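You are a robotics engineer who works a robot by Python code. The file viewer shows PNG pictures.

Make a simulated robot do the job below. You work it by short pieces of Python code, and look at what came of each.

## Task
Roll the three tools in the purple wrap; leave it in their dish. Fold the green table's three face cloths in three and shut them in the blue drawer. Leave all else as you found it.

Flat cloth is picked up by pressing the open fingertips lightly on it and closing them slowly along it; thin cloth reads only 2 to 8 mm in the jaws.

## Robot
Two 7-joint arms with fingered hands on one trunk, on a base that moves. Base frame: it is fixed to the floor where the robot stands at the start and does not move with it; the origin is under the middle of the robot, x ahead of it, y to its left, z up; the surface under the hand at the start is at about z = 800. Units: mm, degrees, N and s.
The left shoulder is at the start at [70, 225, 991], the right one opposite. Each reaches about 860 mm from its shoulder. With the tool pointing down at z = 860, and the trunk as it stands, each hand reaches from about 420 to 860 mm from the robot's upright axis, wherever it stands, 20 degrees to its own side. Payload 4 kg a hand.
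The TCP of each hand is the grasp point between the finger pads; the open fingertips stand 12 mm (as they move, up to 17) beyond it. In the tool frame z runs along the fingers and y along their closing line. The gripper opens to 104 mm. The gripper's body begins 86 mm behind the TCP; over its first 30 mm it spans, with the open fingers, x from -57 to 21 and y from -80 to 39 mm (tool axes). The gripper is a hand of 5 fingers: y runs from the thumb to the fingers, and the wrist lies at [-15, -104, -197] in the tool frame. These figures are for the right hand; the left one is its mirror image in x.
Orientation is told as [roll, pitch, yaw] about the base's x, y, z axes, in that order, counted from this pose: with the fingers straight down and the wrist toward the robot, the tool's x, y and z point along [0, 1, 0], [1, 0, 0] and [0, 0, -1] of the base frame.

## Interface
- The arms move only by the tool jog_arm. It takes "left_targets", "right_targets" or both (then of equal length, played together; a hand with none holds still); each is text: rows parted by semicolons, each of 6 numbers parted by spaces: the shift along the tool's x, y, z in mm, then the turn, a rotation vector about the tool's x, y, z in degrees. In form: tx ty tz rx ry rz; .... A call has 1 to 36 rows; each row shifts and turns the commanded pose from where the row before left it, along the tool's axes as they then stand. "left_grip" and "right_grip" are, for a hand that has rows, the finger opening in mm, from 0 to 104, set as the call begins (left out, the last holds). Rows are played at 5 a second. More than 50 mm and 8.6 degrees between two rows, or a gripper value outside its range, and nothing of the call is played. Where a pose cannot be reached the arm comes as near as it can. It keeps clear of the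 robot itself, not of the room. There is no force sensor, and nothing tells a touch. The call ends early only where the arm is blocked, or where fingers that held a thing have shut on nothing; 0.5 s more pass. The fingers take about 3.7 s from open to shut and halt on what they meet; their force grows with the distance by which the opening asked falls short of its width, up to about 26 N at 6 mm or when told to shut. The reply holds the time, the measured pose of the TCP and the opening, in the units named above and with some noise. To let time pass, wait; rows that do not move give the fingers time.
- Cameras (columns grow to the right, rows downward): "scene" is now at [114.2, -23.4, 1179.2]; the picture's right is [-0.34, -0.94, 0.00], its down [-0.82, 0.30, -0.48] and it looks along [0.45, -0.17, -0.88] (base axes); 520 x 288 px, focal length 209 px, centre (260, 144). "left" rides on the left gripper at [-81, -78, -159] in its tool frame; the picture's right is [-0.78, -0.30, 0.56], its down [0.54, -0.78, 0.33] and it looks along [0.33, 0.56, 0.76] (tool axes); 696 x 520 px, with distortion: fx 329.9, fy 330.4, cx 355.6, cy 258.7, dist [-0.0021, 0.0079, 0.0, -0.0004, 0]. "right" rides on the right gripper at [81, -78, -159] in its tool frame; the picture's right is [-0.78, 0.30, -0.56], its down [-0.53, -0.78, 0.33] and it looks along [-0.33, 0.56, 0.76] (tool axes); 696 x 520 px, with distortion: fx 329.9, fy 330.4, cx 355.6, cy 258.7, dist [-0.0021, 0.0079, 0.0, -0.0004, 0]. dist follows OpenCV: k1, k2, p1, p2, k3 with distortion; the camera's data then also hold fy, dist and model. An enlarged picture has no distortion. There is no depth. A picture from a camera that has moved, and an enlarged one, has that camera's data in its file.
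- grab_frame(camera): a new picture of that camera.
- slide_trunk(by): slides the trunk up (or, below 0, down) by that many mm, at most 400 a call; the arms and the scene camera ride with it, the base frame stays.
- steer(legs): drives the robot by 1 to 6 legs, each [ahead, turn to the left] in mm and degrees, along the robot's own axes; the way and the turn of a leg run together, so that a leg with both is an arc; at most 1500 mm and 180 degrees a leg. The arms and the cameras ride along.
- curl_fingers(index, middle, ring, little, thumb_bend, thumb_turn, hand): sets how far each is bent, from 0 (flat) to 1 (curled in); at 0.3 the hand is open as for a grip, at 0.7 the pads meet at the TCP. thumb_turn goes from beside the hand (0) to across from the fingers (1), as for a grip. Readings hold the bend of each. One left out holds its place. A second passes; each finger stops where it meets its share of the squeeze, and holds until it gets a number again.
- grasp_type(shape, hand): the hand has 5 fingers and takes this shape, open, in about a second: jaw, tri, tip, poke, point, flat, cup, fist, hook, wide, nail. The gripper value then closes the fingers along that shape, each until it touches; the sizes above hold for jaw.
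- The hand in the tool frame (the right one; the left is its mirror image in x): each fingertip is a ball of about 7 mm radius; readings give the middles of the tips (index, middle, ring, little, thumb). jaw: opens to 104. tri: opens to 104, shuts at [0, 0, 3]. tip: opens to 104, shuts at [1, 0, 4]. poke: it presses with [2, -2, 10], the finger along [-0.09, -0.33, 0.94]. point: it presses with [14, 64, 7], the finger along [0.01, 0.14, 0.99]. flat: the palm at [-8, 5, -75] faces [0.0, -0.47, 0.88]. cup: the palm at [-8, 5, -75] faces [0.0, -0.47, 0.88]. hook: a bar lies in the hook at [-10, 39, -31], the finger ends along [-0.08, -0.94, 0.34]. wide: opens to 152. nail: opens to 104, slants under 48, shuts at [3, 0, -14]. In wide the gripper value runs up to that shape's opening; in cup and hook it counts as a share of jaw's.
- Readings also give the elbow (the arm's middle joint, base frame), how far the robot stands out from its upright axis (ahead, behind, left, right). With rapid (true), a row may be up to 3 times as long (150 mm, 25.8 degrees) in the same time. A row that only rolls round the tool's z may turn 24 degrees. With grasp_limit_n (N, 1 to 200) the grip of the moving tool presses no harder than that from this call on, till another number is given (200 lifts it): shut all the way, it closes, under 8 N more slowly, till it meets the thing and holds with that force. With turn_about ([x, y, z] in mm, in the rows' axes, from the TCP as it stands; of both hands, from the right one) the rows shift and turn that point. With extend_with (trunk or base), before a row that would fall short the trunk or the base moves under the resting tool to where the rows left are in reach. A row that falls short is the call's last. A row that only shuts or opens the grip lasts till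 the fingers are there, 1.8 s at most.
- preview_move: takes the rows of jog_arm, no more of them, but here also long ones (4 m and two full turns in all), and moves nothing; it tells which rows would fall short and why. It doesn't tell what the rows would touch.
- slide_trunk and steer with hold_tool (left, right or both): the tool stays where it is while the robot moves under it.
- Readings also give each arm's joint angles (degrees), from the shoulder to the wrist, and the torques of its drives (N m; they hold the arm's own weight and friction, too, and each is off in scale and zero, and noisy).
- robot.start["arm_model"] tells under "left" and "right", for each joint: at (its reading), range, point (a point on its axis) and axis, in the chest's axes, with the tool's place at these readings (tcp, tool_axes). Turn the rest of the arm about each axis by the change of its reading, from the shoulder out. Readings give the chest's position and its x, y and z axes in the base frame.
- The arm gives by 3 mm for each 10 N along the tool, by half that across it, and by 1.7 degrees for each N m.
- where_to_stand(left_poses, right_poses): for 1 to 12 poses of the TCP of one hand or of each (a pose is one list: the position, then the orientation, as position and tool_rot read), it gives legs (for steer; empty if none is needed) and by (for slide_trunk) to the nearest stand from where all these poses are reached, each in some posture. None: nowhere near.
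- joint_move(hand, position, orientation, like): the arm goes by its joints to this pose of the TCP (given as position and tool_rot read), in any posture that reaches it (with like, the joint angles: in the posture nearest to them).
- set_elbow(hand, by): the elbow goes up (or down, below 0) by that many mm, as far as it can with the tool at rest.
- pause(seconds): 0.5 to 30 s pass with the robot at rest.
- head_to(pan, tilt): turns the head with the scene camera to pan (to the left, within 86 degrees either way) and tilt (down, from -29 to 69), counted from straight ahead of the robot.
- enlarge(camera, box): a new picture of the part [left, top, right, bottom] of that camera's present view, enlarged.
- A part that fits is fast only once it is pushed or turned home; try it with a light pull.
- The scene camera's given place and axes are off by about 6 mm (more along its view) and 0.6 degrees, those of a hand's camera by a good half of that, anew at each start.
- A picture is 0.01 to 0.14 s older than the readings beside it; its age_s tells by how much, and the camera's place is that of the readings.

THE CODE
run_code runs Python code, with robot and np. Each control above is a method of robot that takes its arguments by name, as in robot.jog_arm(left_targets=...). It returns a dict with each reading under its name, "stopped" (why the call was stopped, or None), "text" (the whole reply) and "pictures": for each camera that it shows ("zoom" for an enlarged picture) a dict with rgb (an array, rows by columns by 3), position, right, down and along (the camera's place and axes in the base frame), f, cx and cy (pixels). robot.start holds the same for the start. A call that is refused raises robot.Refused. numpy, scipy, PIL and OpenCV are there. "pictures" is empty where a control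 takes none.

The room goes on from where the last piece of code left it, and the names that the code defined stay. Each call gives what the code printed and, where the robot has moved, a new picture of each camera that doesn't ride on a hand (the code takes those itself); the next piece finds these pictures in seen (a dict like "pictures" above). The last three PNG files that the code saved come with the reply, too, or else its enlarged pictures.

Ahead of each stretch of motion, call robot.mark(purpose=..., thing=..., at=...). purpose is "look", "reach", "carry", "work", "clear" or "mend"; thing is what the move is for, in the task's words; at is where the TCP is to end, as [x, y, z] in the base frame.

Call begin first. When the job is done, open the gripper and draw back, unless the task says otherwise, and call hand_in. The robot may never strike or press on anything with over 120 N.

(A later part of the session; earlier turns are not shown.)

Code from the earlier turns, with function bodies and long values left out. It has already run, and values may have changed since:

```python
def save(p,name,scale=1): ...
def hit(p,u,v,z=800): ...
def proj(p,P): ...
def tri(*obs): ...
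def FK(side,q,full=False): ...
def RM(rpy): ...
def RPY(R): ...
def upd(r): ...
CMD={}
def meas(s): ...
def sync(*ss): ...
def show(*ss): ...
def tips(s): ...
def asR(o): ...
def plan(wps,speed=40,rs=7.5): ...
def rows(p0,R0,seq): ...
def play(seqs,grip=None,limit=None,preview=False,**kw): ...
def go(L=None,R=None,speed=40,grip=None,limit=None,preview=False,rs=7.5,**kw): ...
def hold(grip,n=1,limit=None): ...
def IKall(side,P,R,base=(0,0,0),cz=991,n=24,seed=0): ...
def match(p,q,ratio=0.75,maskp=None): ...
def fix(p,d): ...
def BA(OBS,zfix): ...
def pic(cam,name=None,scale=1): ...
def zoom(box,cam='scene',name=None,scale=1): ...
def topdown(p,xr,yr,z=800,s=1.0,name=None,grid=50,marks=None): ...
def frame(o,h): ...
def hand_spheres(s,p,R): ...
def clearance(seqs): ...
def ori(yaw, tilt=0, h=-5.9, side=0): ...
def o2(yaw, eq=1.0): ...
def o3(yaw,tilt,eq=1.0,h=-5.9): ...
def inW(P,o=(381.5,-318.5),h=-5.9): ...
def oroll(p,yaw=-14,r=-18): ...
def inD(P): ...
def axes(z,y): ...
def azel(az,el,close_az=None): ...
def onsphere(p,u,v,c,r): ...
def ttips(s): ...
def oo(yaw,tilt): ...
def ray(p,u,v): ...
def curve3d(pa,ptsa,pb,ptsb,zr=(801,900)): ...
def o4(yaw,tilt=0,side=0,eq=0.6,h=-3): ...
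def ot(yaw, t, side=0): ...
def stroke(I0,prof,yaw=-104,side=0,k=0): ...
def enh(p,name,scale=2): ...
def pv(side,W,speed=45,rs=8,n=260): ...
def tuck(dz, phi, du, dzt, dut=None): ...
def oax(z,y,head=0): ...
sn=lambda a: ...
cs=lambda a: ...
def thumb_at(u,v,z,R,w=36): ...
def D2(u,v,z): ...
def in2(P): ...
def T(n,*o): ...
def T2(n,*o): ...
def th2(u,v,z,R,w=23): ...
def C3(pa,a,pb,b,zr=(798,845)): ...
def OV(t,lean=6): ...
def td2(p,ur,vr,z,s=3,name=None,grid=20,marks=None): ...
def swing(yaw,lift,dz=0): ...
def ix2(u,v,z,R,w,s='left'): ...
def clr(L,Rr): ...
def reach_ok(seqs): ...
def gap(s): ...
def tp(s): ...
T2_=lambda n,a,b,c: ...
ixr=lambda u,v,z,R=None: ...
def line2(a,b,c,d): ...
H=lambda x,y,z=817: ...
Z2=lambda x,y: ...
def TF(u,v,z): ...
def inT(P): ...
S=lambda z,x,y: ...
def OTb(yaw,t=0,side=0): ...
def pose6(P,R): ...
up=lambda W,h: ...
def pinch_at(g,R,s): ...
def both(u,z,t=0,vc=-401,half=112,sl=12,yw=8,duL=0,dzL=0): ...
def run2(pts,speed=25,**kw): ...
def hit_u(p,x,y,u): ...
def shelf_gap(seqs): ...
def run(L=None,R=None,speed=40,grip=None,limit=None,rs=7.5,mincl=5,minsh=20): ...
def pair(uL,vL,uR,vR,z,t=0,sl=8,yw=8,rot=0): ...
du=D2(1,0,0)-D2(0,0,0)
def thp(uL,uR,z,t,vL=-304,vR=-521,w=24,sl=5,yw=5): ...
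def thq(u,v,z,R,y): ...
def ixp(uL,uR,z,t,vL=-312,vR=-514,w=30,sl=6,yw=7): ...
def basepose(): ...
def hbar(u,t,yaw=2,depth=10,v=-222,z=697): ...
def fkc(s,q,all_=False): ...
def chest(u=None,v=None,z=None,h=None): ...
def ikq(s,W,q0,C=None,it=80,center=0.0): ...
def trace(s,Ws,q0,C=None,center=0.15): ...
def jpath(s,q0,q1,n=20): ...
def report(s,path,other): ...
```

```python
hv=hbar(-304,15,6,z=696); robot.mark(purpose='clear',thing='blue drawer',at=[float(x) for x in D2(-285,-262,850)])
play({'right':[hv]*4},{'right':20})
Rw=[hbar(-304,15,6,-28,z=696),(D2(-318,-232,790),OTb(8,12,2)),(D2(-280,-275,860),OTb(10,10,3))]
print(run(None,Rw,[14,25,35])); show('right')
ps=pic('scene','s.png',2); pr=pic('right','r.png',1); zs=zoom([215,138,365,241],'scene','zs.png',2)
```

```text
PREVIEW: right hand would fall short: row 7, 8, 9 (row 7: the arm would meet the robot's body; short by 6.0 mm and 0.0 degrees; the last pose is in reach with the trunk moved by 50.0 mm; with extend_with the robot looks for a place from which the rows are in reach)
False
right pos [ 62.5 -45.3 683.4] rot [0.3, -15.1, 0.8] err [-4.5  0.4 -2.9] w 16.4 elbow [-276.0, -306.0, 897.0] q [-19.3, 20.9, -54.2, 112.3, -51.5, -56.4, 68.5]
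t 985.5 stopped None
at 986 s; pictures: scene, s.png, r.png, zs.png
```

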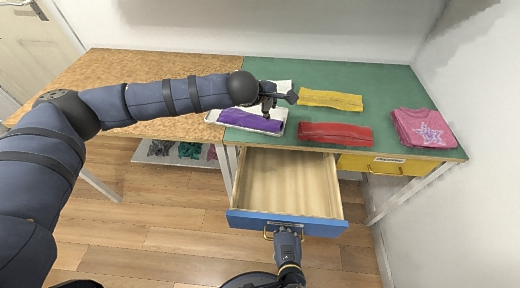

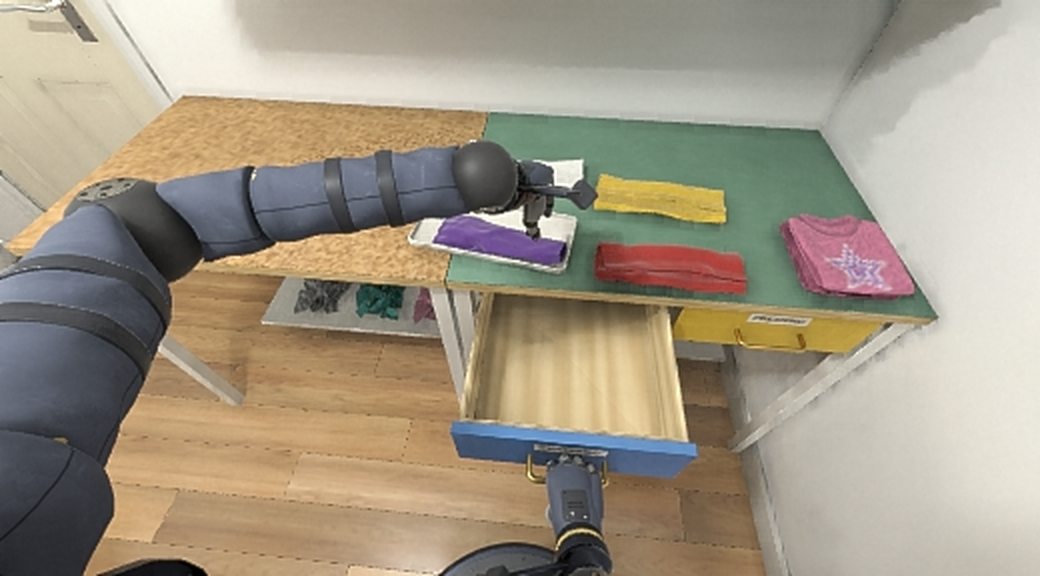

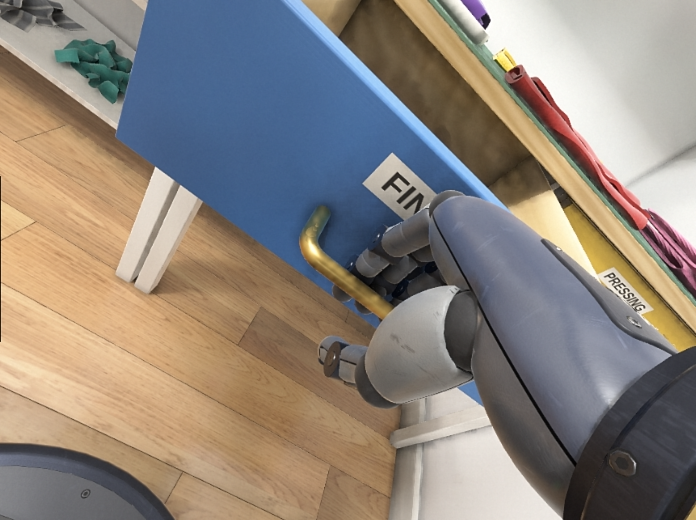

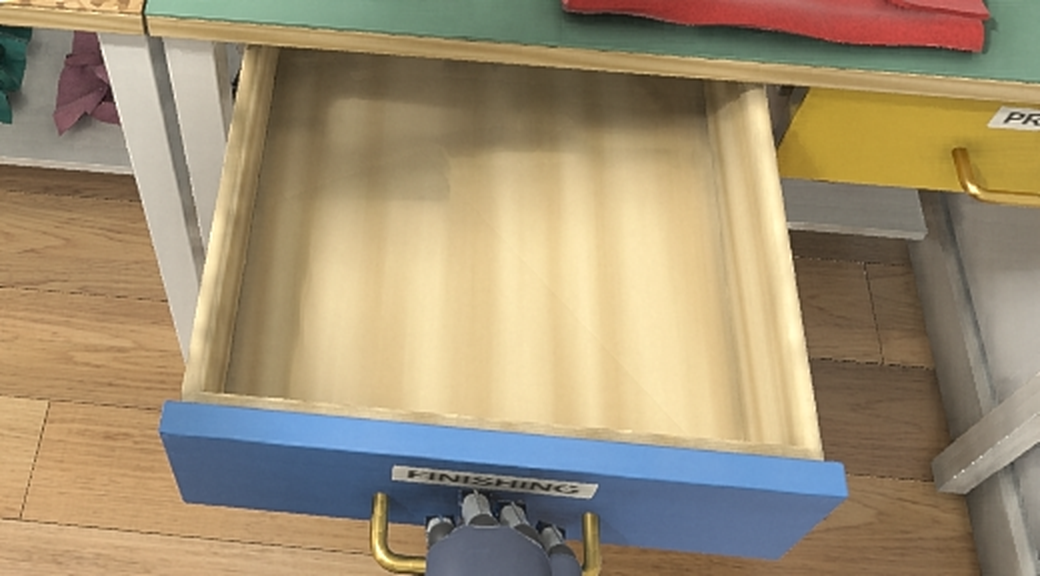

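```python
Rw=[hbar(-308,13,6,-26,z=696),(D2(-312,-262,752),OTb(12,8,3)),(D2(-295,-345,810),OTb(14,6,4)),(D2(-190,-420,865),OTb(12,10,4))]
seq=plan({'right':Rw},[12,25,35,40]); print(reach_ok(seq))
print(run(None,Rw,[12,25,35,40])); show('right')
ps=pic('scene','s.png',2); pr=pic('right','r.png',1); zs=zoom([215,138,365,241],'scene','zs.png',2)
```

```text
PREVIEW: right hand would fall short: row 9 (row 9: joint 4 at its end (1 is at the shoulder); short by 19.0 mm and 0.0 degrees; another posture of the arm reaches the last pose; with extend_with the robot looks for a place from which the rows are in reach)
False
PREVIEW: right hand would fall short: row 9 (row 9: joint 4 at its end (1 is at the shoulder); short by 19.0 mm and 0.0 degrees; another posture of the arm reaches the last pose; with extend_with the robot looks for a place from which the rows are in reach)
False
right pos [ 62.5 -45.3 683.4] rot [0.3, -15.1, 0.8] err [-4.5  0.4 -2.9] w 16.4 elbow [-276.0, -306.0, 897.0] q [-19.3, 20.9, -54.2, 112.3, -51.5, -56.4, 68.5]
t 985.5 stopped None
at 986 s; pictures: scene, s.png, r.png, zs.png
```

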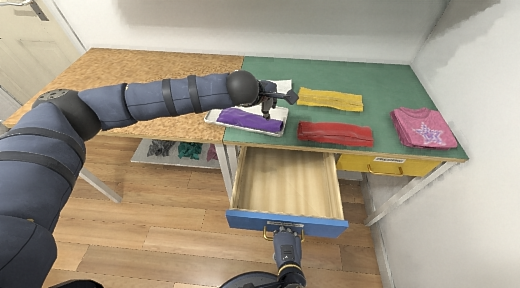

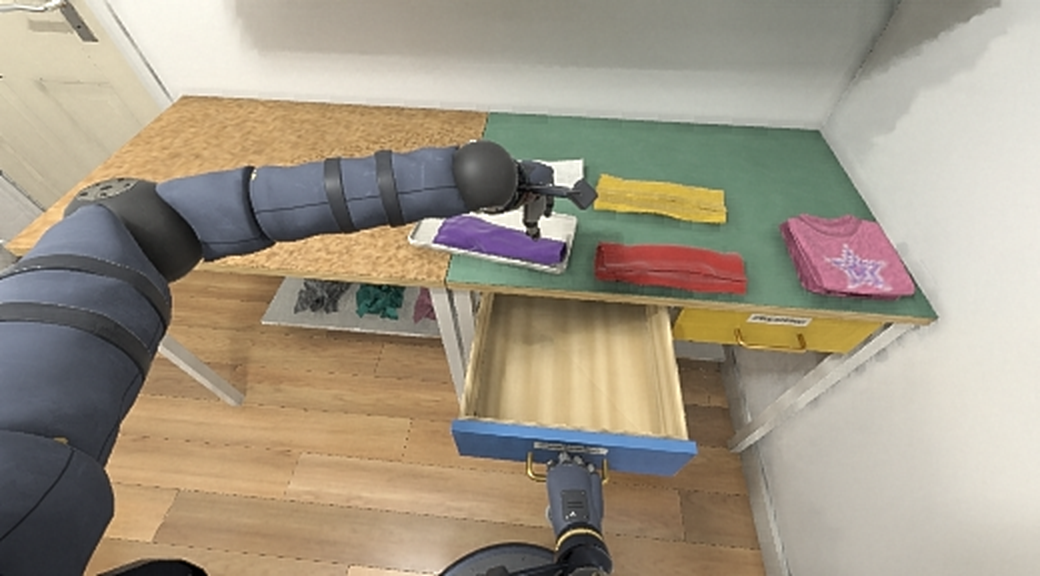

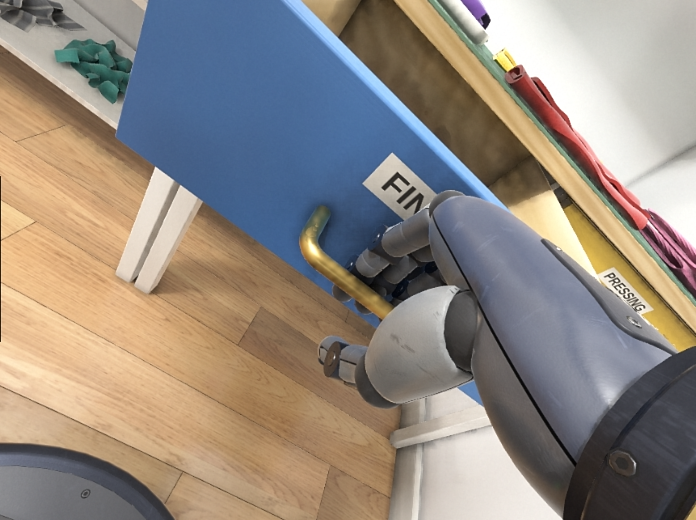

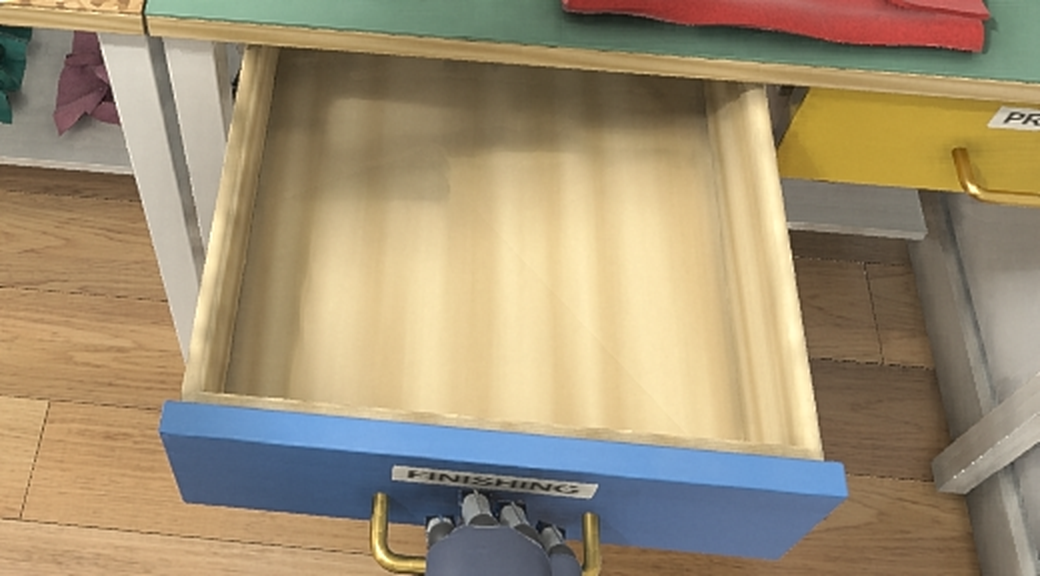

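```python
T('post',(pr,324,209),S(zs,380,497)); T('faceBL',(pr,117,137),S(zs,182,502))
for nm,x,y in (('TL',160,433),('TR',848,497),('BR',779,559)): print(nm,np.round(hit_u(zs,x/2,y/2,-261),1))
Rw=[hbar(-308,13,6,-26,z=696),(D2(-310,-240,760),OTb(10,7,3)),(D2(-285,-265,796),OTb(12,4,3)),(D2(-190,-340,820),OTb(12,8,4)),(D2(-120,-390,845),OTb(12,10,4))]
seq=plan({'right':Rw},[12,20,25,35,35]); print(reach_ok(seq))
```

```text
post [110.3  -3.9 701.4] [0.0, 0.0] [-261.8 -176.3  701.4]
faceBL [123.9 116.6 643.6] [1.1, 1.1] [-258.6  -55.1  643.6]
TL [-261.   -56.8  771.7]
TR [-261.  -416.4  774.8]
BR [-261.  -416.   654.5]
True
at 986 s; pictures: scene
```

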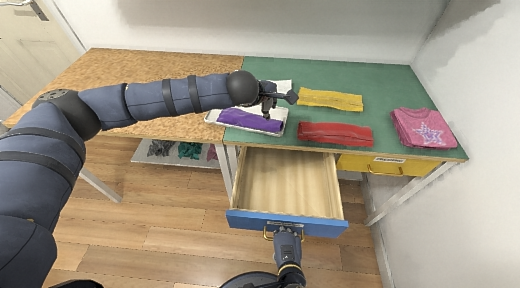

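```python
Rw=[hbar(-308,13,6,-26,z=696),(D2(-310,-240,762),OTb(10,7,3)),(D2(-285,-265,801),OTb(12,4,3)),(D2(-190,-340,824),OTb(12,8,4)),(D2(-120,-390,848),OTb(12,10,4))]
print(run(None,Rw,[12,20,25,35,35])); show('right')
ps=pic('scene','s.png',2); pr=pic('right','r.png',1); zs=zoom([215,138,365,241],'scene','zs.png',2)
```

```text
True
right pos [ 233.2 -228.7  847. ] rot [4.1, -10.4, 7.1] err [-0.1  0.2 -1. ] w 20.9 elbow [-149.0, -455.0, 973.0] q [7.4, 48.1, -27.2, 125.1, 23.9, -59.3, 36.7]
t 989.7 stopped None
at 990 s; pictures: scene, s.png, r.png, zs.png
```

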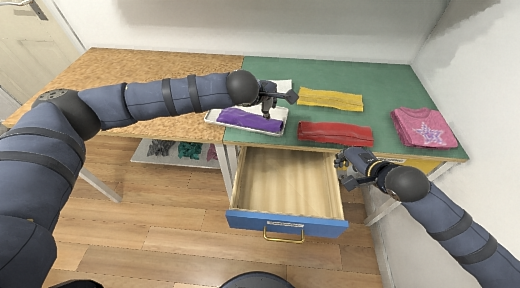

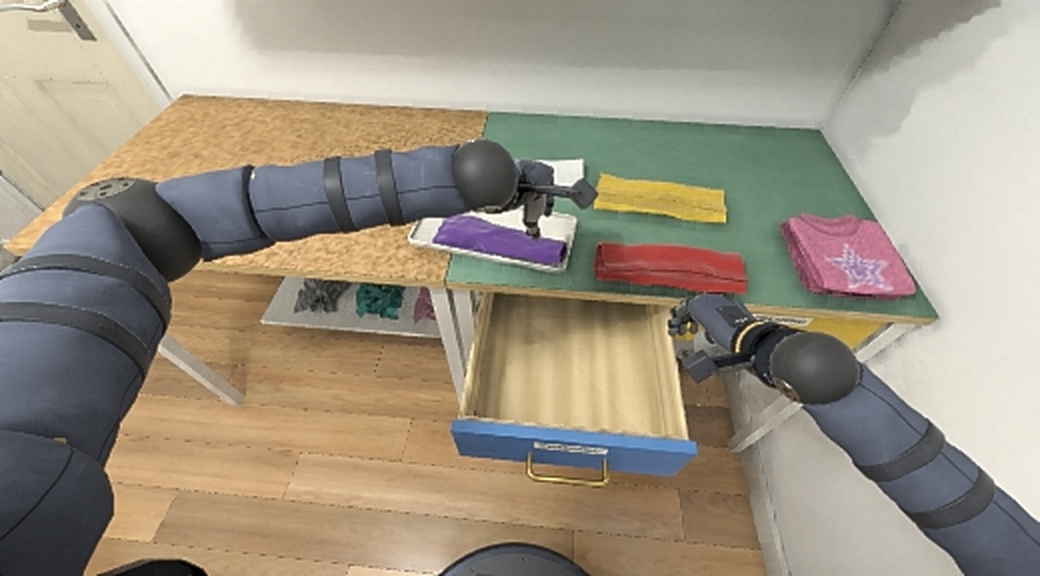

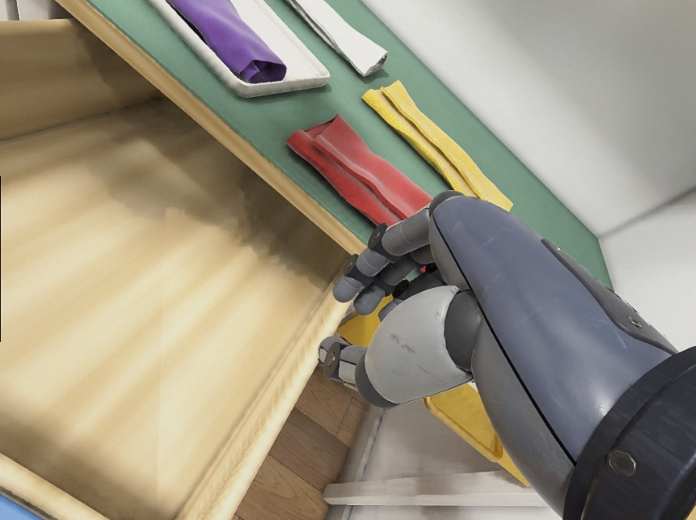

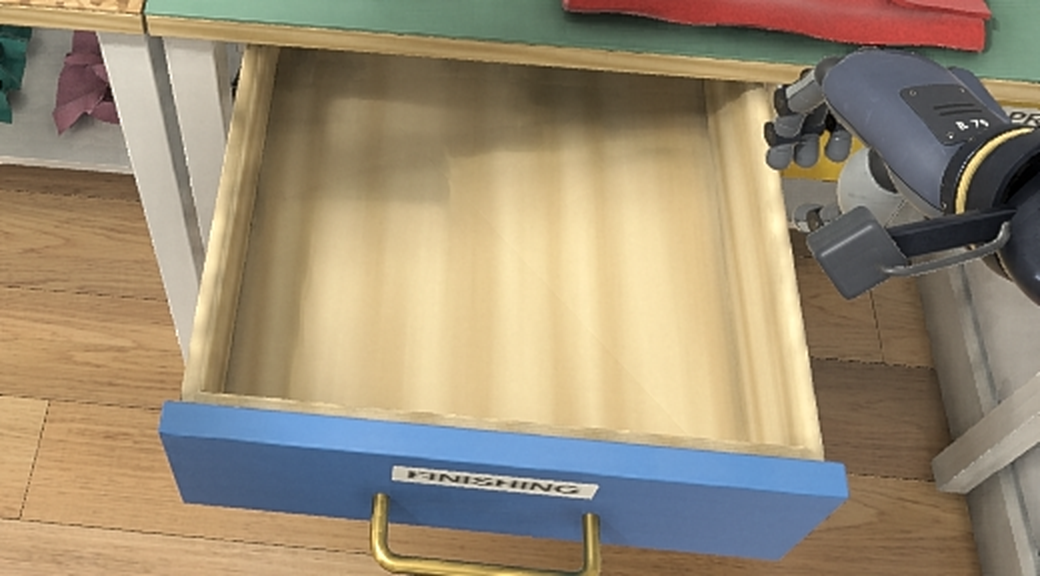

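```python
def uline(nm,*obs):
    A=[];b=[]
    for p,x,y in obs:
        o=in2(np.array(p['position'])); q=in2(np.array(p['position'])+100*ray(p,x,y)); d=q-o
        n=np.array([d[2],-d[1]]); n/=np.linalg.norm(n); A.append(n); b.append(n@o[1:])
    X,res,_,_=np.linalg.lstsq(np.array(A),np.array(b),rcond=None); print(nm,X.round(1),(np.array(A)@X-b).round(1)); return X
f=uline('floorL',S(zs,277,50),S(zs,226,390),(pr,2,141),(pr,163,97))
uline('topL',S(zs,258,48),S(zs,199,395),(pr,2,33),(pr,80,30))
for nm,x,y,z in (('floorR',704,82,f[1]),('floorR',738,440,f[1]),('topR',752,88,750),('topR',808,450,750),('outR',822,460,750),('outL',183,398,750),('frontL',199,394,750),('frontR',808,449,750)): print(nm,np.round(in2(hit(zs,x/2,y/2,z)),1))
print('back',np.round(in2(hit(pr,163,97,f[1])),1))
zr=zoom([0,300,300,520],'right','zr.png')
```

```text
floorL [-69.6 654.5] [ 2.  -2.  -0.4  0.3]
topL [-70.6 757.9] [ 1.1 -1.1  0.3 -0.3]
floorR [  89.7 -403.5  654.5]
floorR [-191.2 -399.1  654.5]
topR [  15.6 -406.   750. ]
topR [-229.  -407.9  750. ]
outR [-233.8 -414.7  750. ]
outL [-232.8  -61.8  750. ]
frontL [-229.7  -70.3  750. ]
frontR [-228.4 -408.   750. ]
back [126.6 -69.1 654.5]
at 990 s; pictures: zr.png
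```

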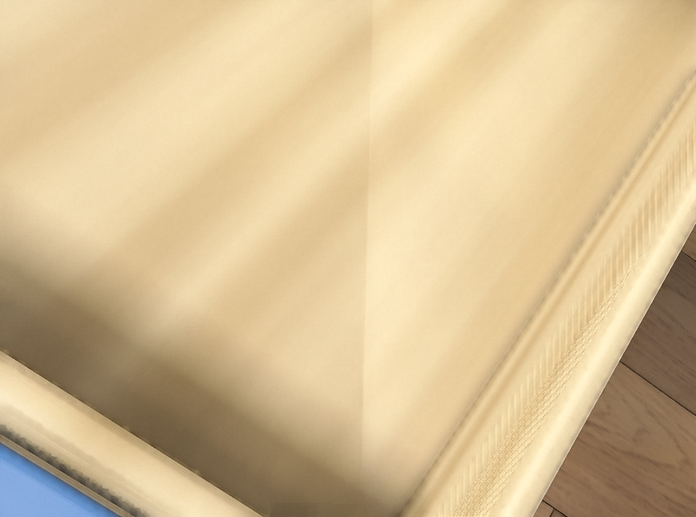

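```python
def packgrip(uT,v,w,side,zf,zt=808.0,yaw=12,lean=2,give=1.8):
    m=-1 if side=='left' else 1; span=w+15
    t=np.degrees(np.arcsin((zf-zt+1)/span)); R=OTb(m*yaw,t,m*lean)
    return th2(uT,v,zt-give,R,w),t
GL,tL=packgrip(7,-309,38,'left',817.3); GR,tR=packgrip(1.5,-504,44,'right',817.3); print(tL,tR,np.round(in2(GL[0])),np.round(in2(GR[0])))
Lw=[(D2(20,-260,900),OTb(-12,11,-3)),up(GL,34)]; Rw=[(D2(-25,-480,868),OTb(12,10,3)),up(GR,34)]
seq=plan({'left':Lw+[GL],'right':Rw+[GR]},30); print(clearance(seq),reach_ok(seq))
robot.mark(purpose='reach',thing='red face cloth',at=[float(x) for x in GR[0]])
print(run(Lw,Rw,[35,22],grip={'left':38,'right':44})); show(); tp('left'); tp('right')
pl=pic('left','l.png',1); pr=pic('right','r.png',1)
```

```text
11.206148774712297 10.05400065981147 [  32. -314.  814.] [  29. -498.  814.]
[134, 119, 102, 85, 67, 43, 23, 16, 16] True
True
left pos [ 391.4 -166.1  847.4] rot [-1.8, -11.3, -16.8] err [ 0.3  0.3 -0.9] w 37.3 elbow [169.0, 186.0, 1074.0] q [68.3, -0.5, -91.4, 68.3, 23.6, -59.7, 76.0]
right pos [ 372.4 -349.3  847.1] rot [1.9, -10.4, 7.3] err [-0.5  0.2 -1.2] w 42.7 elbow [-65.0, -455.0, 1001.0] q [29.5, 46.4, -30.3, 90.0, 47.0, -49.0, 10.5]
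t 992.0 stopped None
left [[56.3, -325.3, 848.3], [60.4, -308.4, 848.6], [63.2, -292.6, 851.4], [66.6, -276.4, 863.5], [6.6, -309.0, 839.3]] gap 53.1
right [[55.6, -484.8, 848.3], [59.6, -502.4, 847.7], [63.3, -518.4, 851.4], [65.4, -533.3, 863.4], [0.5, -504.1, 839.1]] gap 59.1
at 992 s; pictures: scene, l.png, r.png
```

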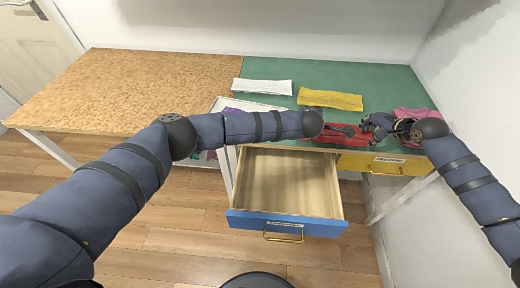

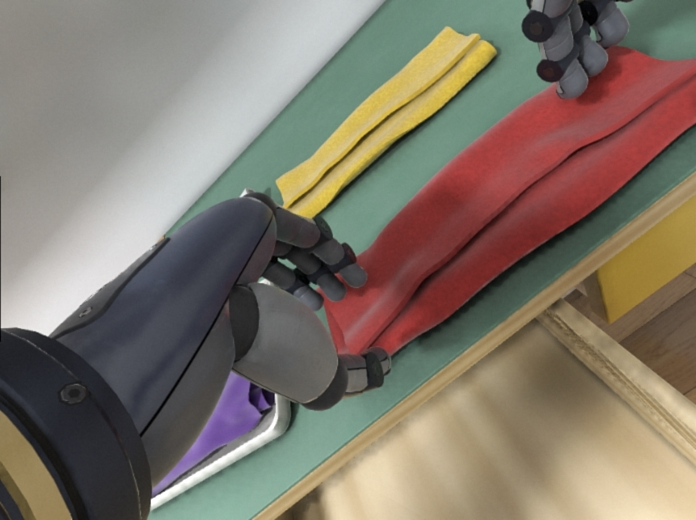

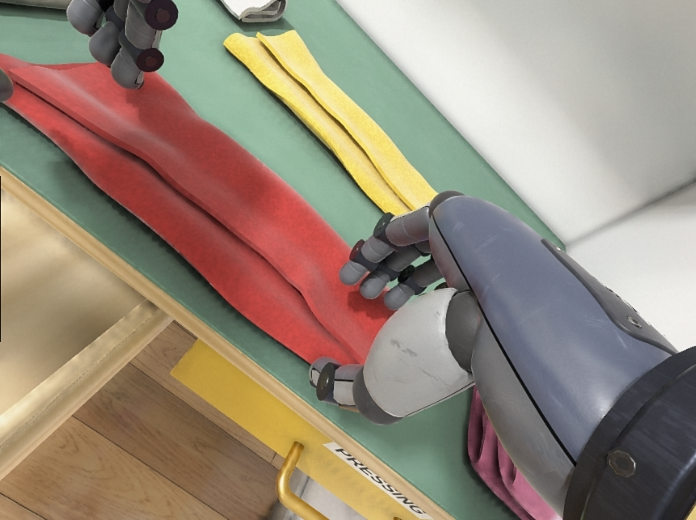

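```python
GL,tL=packgrip(7,-309,44,'left',817.3); GR,tR=packgrip(2,-504,50,'right',817.3)
print(run([up(GL,12),GL],[up(GR,12),GR],[11,6],grip={'left':44,'right':50})); show(); tp('left'); tp('right')
zl=zoom([290,230,520,420],'left','zl.png'); zr=zoom([190,230,420,420],'right','zr.png')
```

```text
True
left pos [ 394.1 -167.6  817.2] rot [-2.2, -10.4, -16.8] err [ 0.  -0.3  2.9] w 43.4 elbow [162.0, 176.0, 1064.0] q [66.3, -2.4, -92.9, 62.5, 23.4, -55.3, 76.1]
right pos [ 376.1 -348.3  817. ] rot [2.0, -9.6, 7.3] err [-0.4  0.9  2.7] w 49.3 elbow [-60.0, -445.0, 991.0] q [29.3, 43.9, -31.6, 85.1, 46.7, -46.2, 8.2]
t 993.5 stopped None
left [[62.2, -327.2, 818.8], [65.5, -310.8, 818.2], [68.4, -294.4, 821.4], [72.0, -278.0, 832.9], [7.2, -309.6, 809.1]] gap 58.6
right [[62.8, -483.8, 818.1], [67.6, -499.7, 818.8], [69.1, -516.5, 821.9], [72.6, -531.2, 833.9], [3.0, -505.0, 808.3]] gap 64.2
at 993 s; pictures: scene, zl.png, zr.png
```

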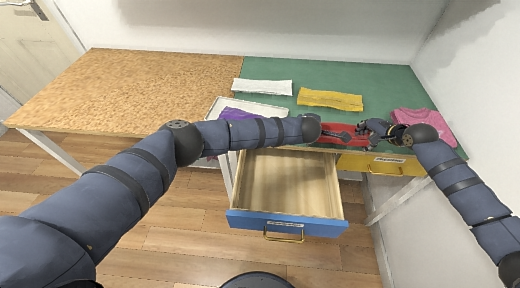

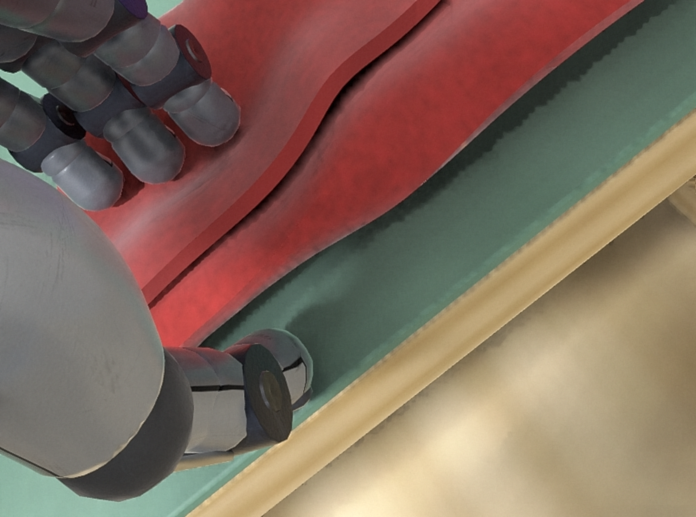

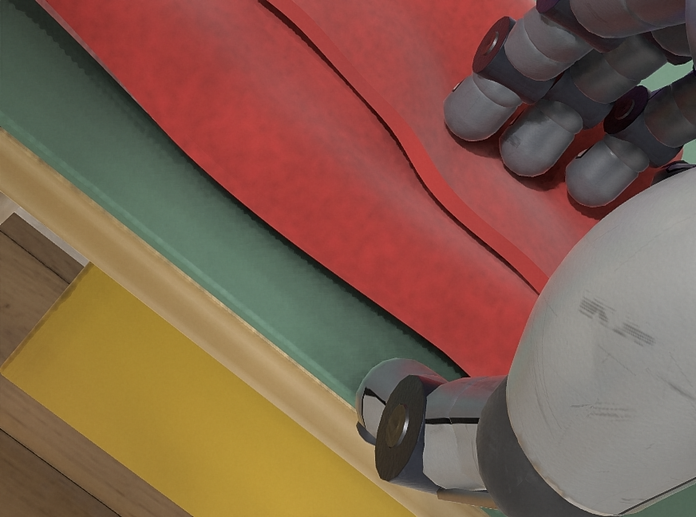

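```python
def closerows(side,span,dzv,n=12,smin=31,yaw=12,lean=2,lift=0.4):
    m=-1 if side=='left' else 1; P=CMD[side][0]; out=[]
    for i in range(n):
        s_=max(span-5.6*(i+0.5),smin); out.append((P+np.array([0,0,lift]),OTb(m*yaw,np.degrees(np.arcsin(dzv/s_)),m*lean)))
    return out
r=play({'left':closerows('left',59,11.2),'right':closerows('right',64,11.0)},{'left':0,'right':0},14); show(); tp('left'); tp('right')
zl=zoom([290,230,520,420],'left','zl.png'); zr=zoom([190,230,420,420],'right','zr.png'); zs=zoom([285,105,395,165],'scene','zs.png',2)
```

```text
left pos [ 393.5 -168.2  818.7] rot [-2.1, -21.4, -17.1] err [-0.6 -0.9  4. ] w 0.0 elbow [156.0, 190.0, 1045.0] q [62.9, -0.1, -94.8, 67.9, 5.2, -55.8, 87.7]
right pos [ 376.  -348.4  819.6] rot [2.0, -21.2, 7.1] err [-0.5  0.8  4.9] w 2.3 elbow [-91.9, -446.0, 978.0] q [20.8, 44.8, -27.3, 88.7, 42.1, -31.9, 9.7]
t 996.4 stopped None
left [[37.9, -320.4, 815.5], [42.7, -306.4, 815.8], [40.9, -288.6, 818.1], [42.0, -272.2, 828.7], [20.4, -313.3, 810.1]] gap 19.6
right [[30.8, -487.4, 816.7], [36.1, -506.5, 815.3], [37.9, -522.4, 818.3], [39.8, -539.0, 830.2], [14.5, -498.4, 810.3]] gap 20.7
at 997 s; pictures: scene, zl.png, zr.png, zs.png
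```

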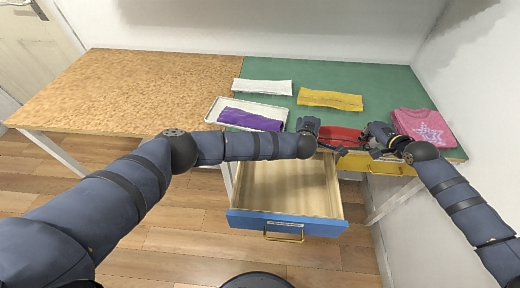

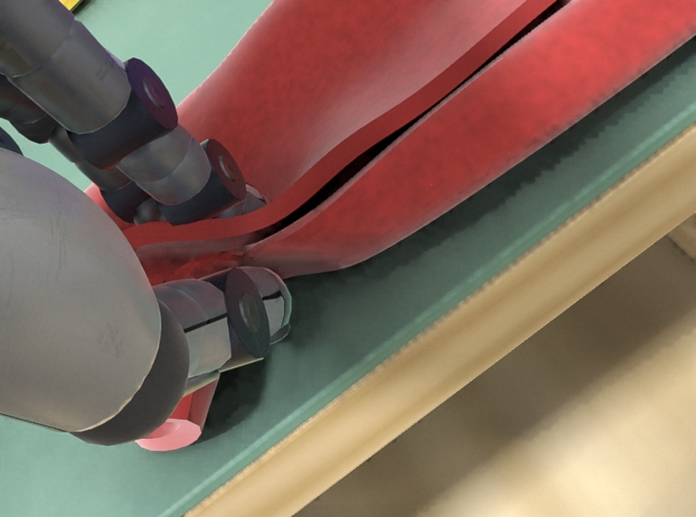

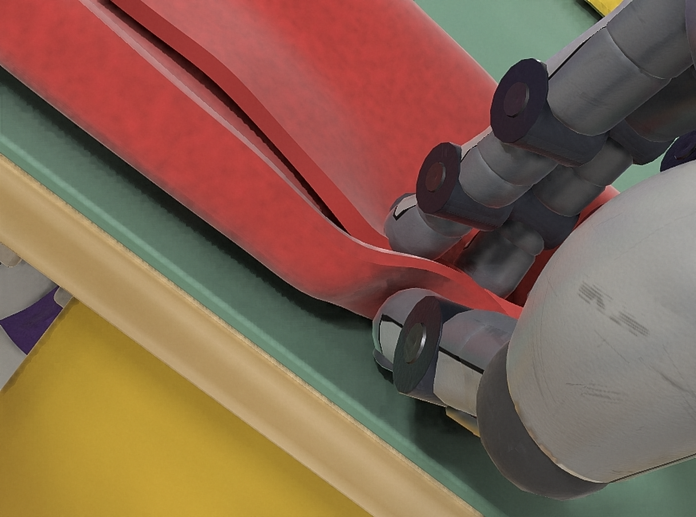

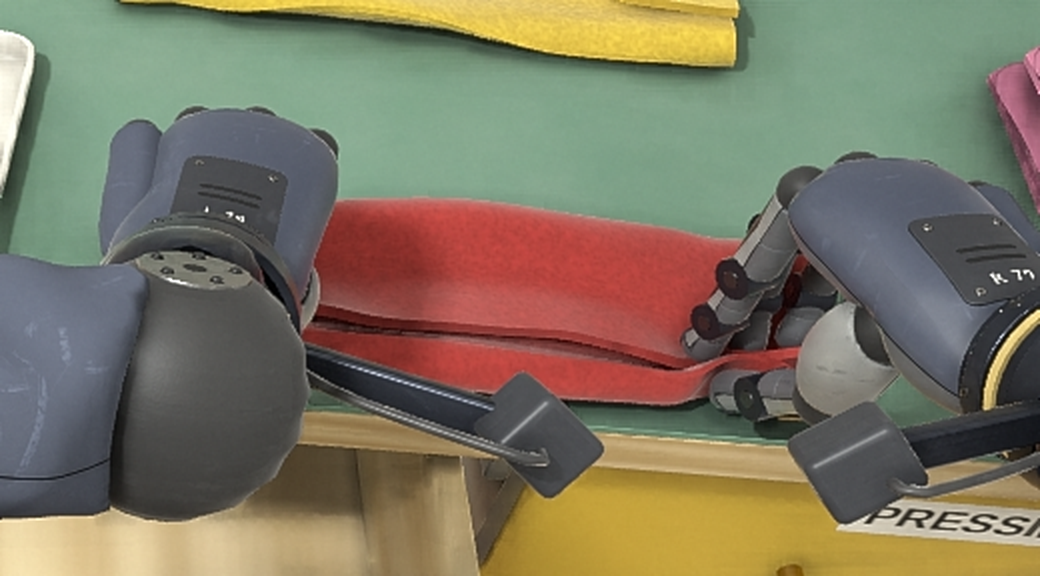

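```python
def pk(u,z,t,vc,half=93,yw=12,sl=2,duL=0,dzL=0):
    return (D2(u+duL,vc+half,z+dzL),OTb(-yw,t,-sl)),(D2(u,vc-half,z),OTb(yw,t,sl))
print(np.round(in2(CMD['left'][0]),1),np.round(in2(CMD['right'][0]),1))
pts=[pk(33,840,22,-406,92,duL=3),pk(36,880,22,-406,93,duL=1)]
robot.mark(purpose='carry',thing='red face cloth',at=[float(x) for x in D2(-110,-330,680)])
print(run2(pts,[10,16])); show(); tp('left'); tp('right')
pl=pic('left','l.png',1); pr=pic('right','r.png',1); zs=zoom([285,105,395,165],'scene','zs.png',2)
```

```text
[  34.9 -314.8  814.7] [  32.9 -497.5  814.7]
True
left pos [ 397.3 -166.3  879.5] rot [-1.9, -21.8, -17.0] err [ 1.  -0.6 -0.5] w 0.0 elbow [171.0, 203.0, 1072.0] q [68.2, 2.5, -91.9, 75.9, 10.7, -61.7, 83.7]
right pos [ 378.9 -350.6  878.4] rot [2.0, -22.2, 7.1] err [-0.5  0.3 -1.6] w 0.0 elbow [-90.0, -460.0, 994.0] q [23.1, 48.0, -24.8, 95.4, 43.3, -38.6, 12.6]
t 998.5 stopped None
left [[43.9, -320.1, 877.4], [45.7, -303.2, 876.1], [44.5, -286.4, 879.0], [45.4, -270.0, 889.7], [27.6, -313.0, 871.2]] gap 18.8
right [[34.8, -490.3, 876.1], [39.8, -508.5, 873.4], [41.0, -524.4, 877.1], [42.7, -541.0, 888.9], [20.1, -501.8, 869.2]] gap 19.9
at 999 s; pictures: scene, l.png, r.png, zs.png
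```

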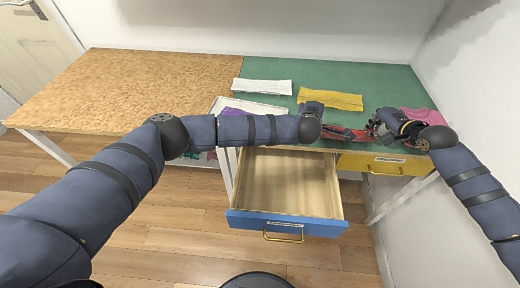

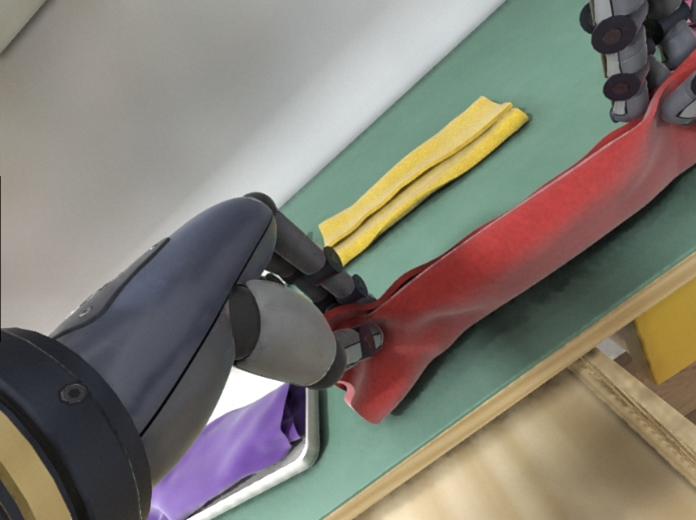

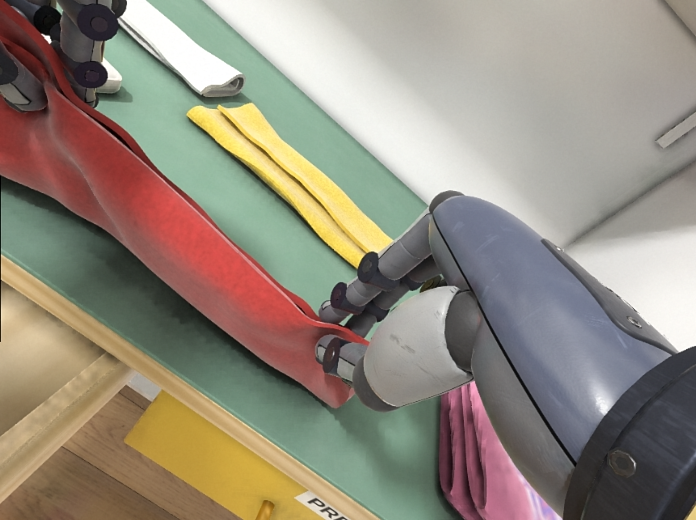

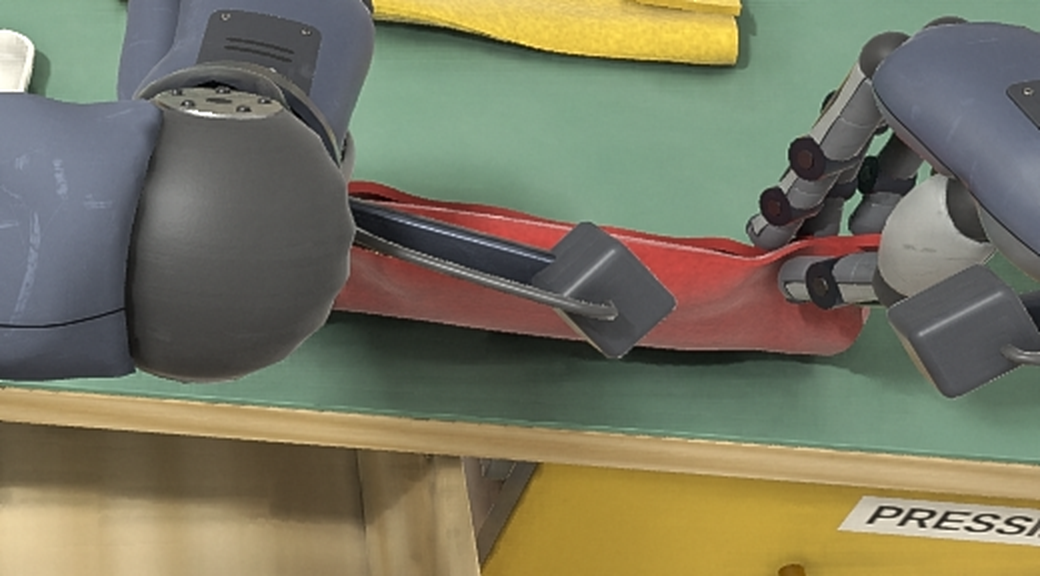

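```python
VD=-236.5
pts=[pk(28,908,22,-402),pk(-35,908,22,-355),pk(-62,862,21,-268),pk(-58,800,20,VD),pk(-54,748,20,VD)]
lay=[pk(-62,725,20,VD),pk(-84,700,20,VD),pk(-108,680,20,VD)]
seq=plan({'left':[p[0] for p in pts+lay],'right':[p[1] for p in pts+lay]},25); print(min(clearance(seq)),reach_ok(seq))
def drawer_gap(seq):
    g=[]
    for s in seq:
        for p,R in seq[s]:
            for c,r in hand_spheres(s,p,R):
                u,v,z=in2(c)
                d=[np.hypot(max(0-u,0),max(z-800.5,775-z,0))-r]
                if u<130:
                    for vw in (-65,-408): d.append(np.hypot(max(abs(v-vw)-5,0),max(z-758,0))-r)
                    d.append(np.hypot(max(abs(u+247)-14,0),max(z-772,0))-r)
                g.append((round(float(min(d))),int(np.argmin(d)),s,round(float(in2(p)[2])),r))
    return sorted(g)[:4]
print(drawer_gap(seq))
```

```text
27 True
[(-18, 3, 'left', 680, 42), (-18, 3, 'right', 680, 42), (1, 1, 'left', 680, 42), (1, 2, 'right', 680, 42)]
at 999 s; pictures: scene
```

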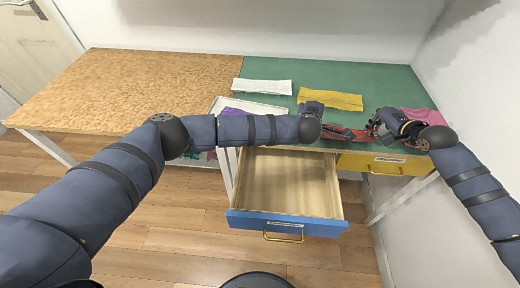

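```python
pts=[pk(28,908,22,-402),pk(-35,908,22,-355),pk(-62,862,20,-268),pk(-58,800,18,VD),pk(-54,748,17,VD)]
lay=[pk(-60,724,14,VD),pk(-80,699,10,VD),pk(-100,680,6,VD)]
seq=plan({'left':[p[0] for p in pts+lay],'right':[p[1] for p in pts+lay]},25); print(min(clearance(seq)),reach_ok(seq)); print(drawer_gap(seq))
```

```text
13 True
[(2, 0, 'left', 737, 32), (2, 0, 'right', 737, 32), (3, 0, 'left', 762, 32), (3, 0, 'right', 762, 32)]
at 999 s; pictures: scene
```

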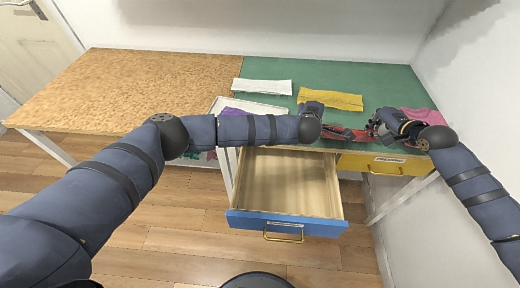

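```python
pts=[pk(28,908,22,-402),pk(-35,908,22,-355),pk(-64,862,20,-268),pk(-60,800,18,VD),pk(-57,750,17,VD)]
print(run2(pts,[20,28,30,26,18])); show(); tp('left'); tp('right')
ps=pic('scene','s.png',2); pl=pic('left','l.png',1); pr=pic('right','r.png',1)
```

```text
True
left pos [318.1  11.2 748.9] rot [-1.9, -17.0, -17.0] err [ 0.9 -0.1 -1.1] w 0.0 elbow [122.0, 359.0, 1028.0] q [56.0, 29.5, -100.8, 97.6, -5.1, -57.2, 95.6]
right pos [ 301.7 -173.8  749.4] rot [2.4, -17.1, 7.0] err [ 0.4  0.3 -0.6] w 0.0 elbow [-129.0, -357.0, 903.0] q [8.0, 27.0, -31.9, 102.1, 4.1, -43.7, 31.6]
t 1002.5 stopped None
left [[-51.0, -149.6, 745.5], [-48.7, -133.2, 745.0], [-49.7, -116.3, 748.3], [-47.9, -100.2, 759.2], [-67.1, -142.8, 741.5]] gap 17.9
right [[-57.5, -320.9, 747.1], [-53.7, -338.3, 745.5], [-51.2, -354.8, 747.9], [-48.4, -371.3, 759.8], [-72.4, -332.5, 741.7]] gap 19.6
at 1003 s; pictures: scene, s.png, l.png, r.png
```

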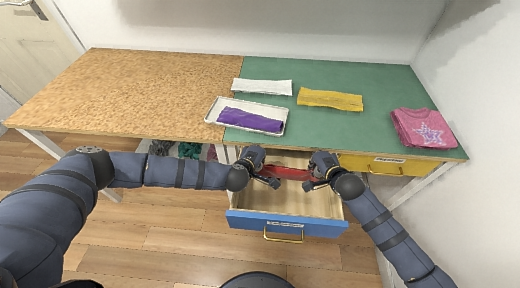

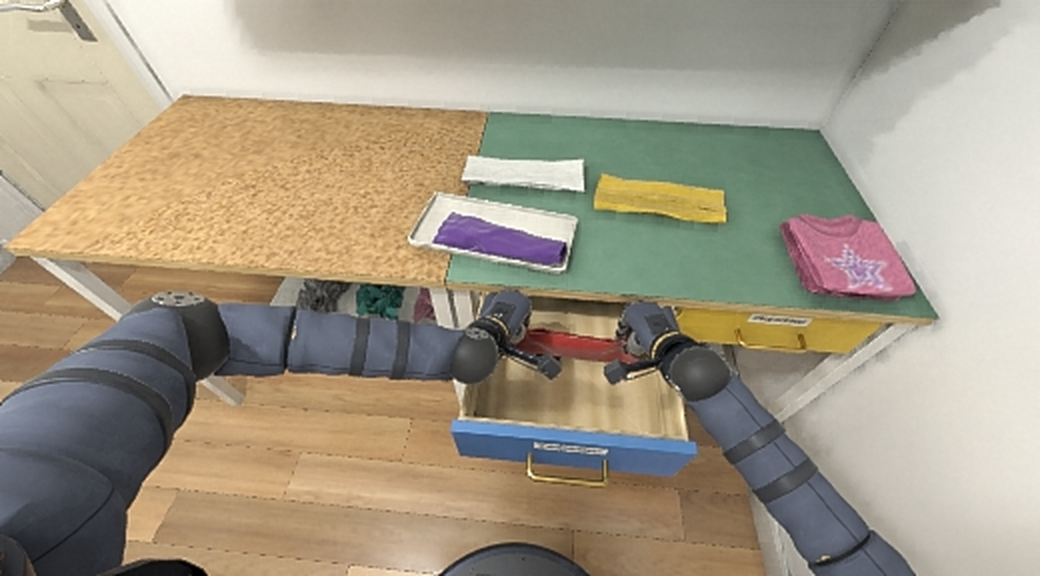

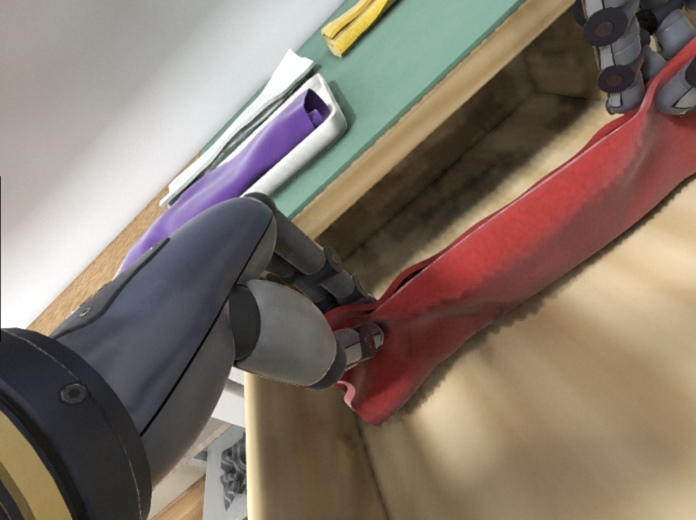

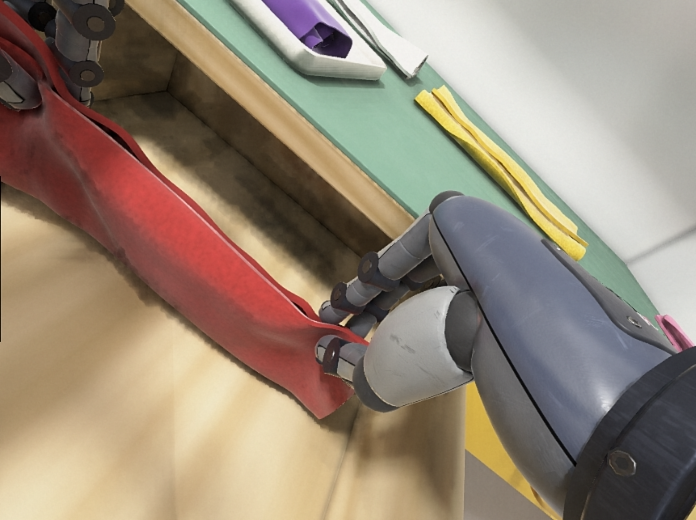

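```python
lay=[pk(-61,733,15,VD),pk(-76,710,11,VD),pk(-97,692,7,VD),pk(-117,680,4,VD)]
seq=plan({'left':[p[0] for p in lay],'right':[p[1] for p in lay]},14); print(min(clearance(seq)),drawer_gap(seq))
print(run2(lay,13)); show(); tp('left'); tp('right')
pl=pic('left','l.png',1); pr=pic('right','r.png',1); zs=zoom([235,145,345,210],'scene','zs.png',2)
```

```text
11 [(6, 0, 'left', 736, 32), (6, 0, 'right', 736, 32), (11, 0, 'left', 724, 32), (11, 0, 'right', 724, 32)]
True
left pos [258.1  16.2 679.7] rot [-2.1, -4.0, -16.8] err [ 0.7 -0.2 -0.3] w 0.0 elbow [113.0, 347.0, 1007.0] q [52.1, 27.0, -103.2, 94.1, 4.5, -56.2, 92.4]
right pos [ 241.9 -168.6  680.8] rot [2.2, -4.3, 6.9] err [0.4 0.3 0.8] w 0.0 elbow [-142.0, -356.0, 901.0] q [5.4, 27.3, -35.9, 99.2, 6.8, -49.6, 31.9]
t 1004.7 stopped None
left [[-112.2, -149.5, 675.0], [-110.0, -133.0, 676.1], [-110.1, -116.4, 678.9], [-105.9, -100.8, 689.8], [-128.7, -142.7, 675.0]] gap 17.9
right [[-118.0, -320.8, 678.3], [-114.6, -338.5, 676.8], [-111.6, -354.8, 679.5], [-106.2, -370.7, 691.2], [-134.9, -332.1, 676.7]] gap 20.4
at 1005 s; pictures: scene, l.png, r.png, zs.png
```

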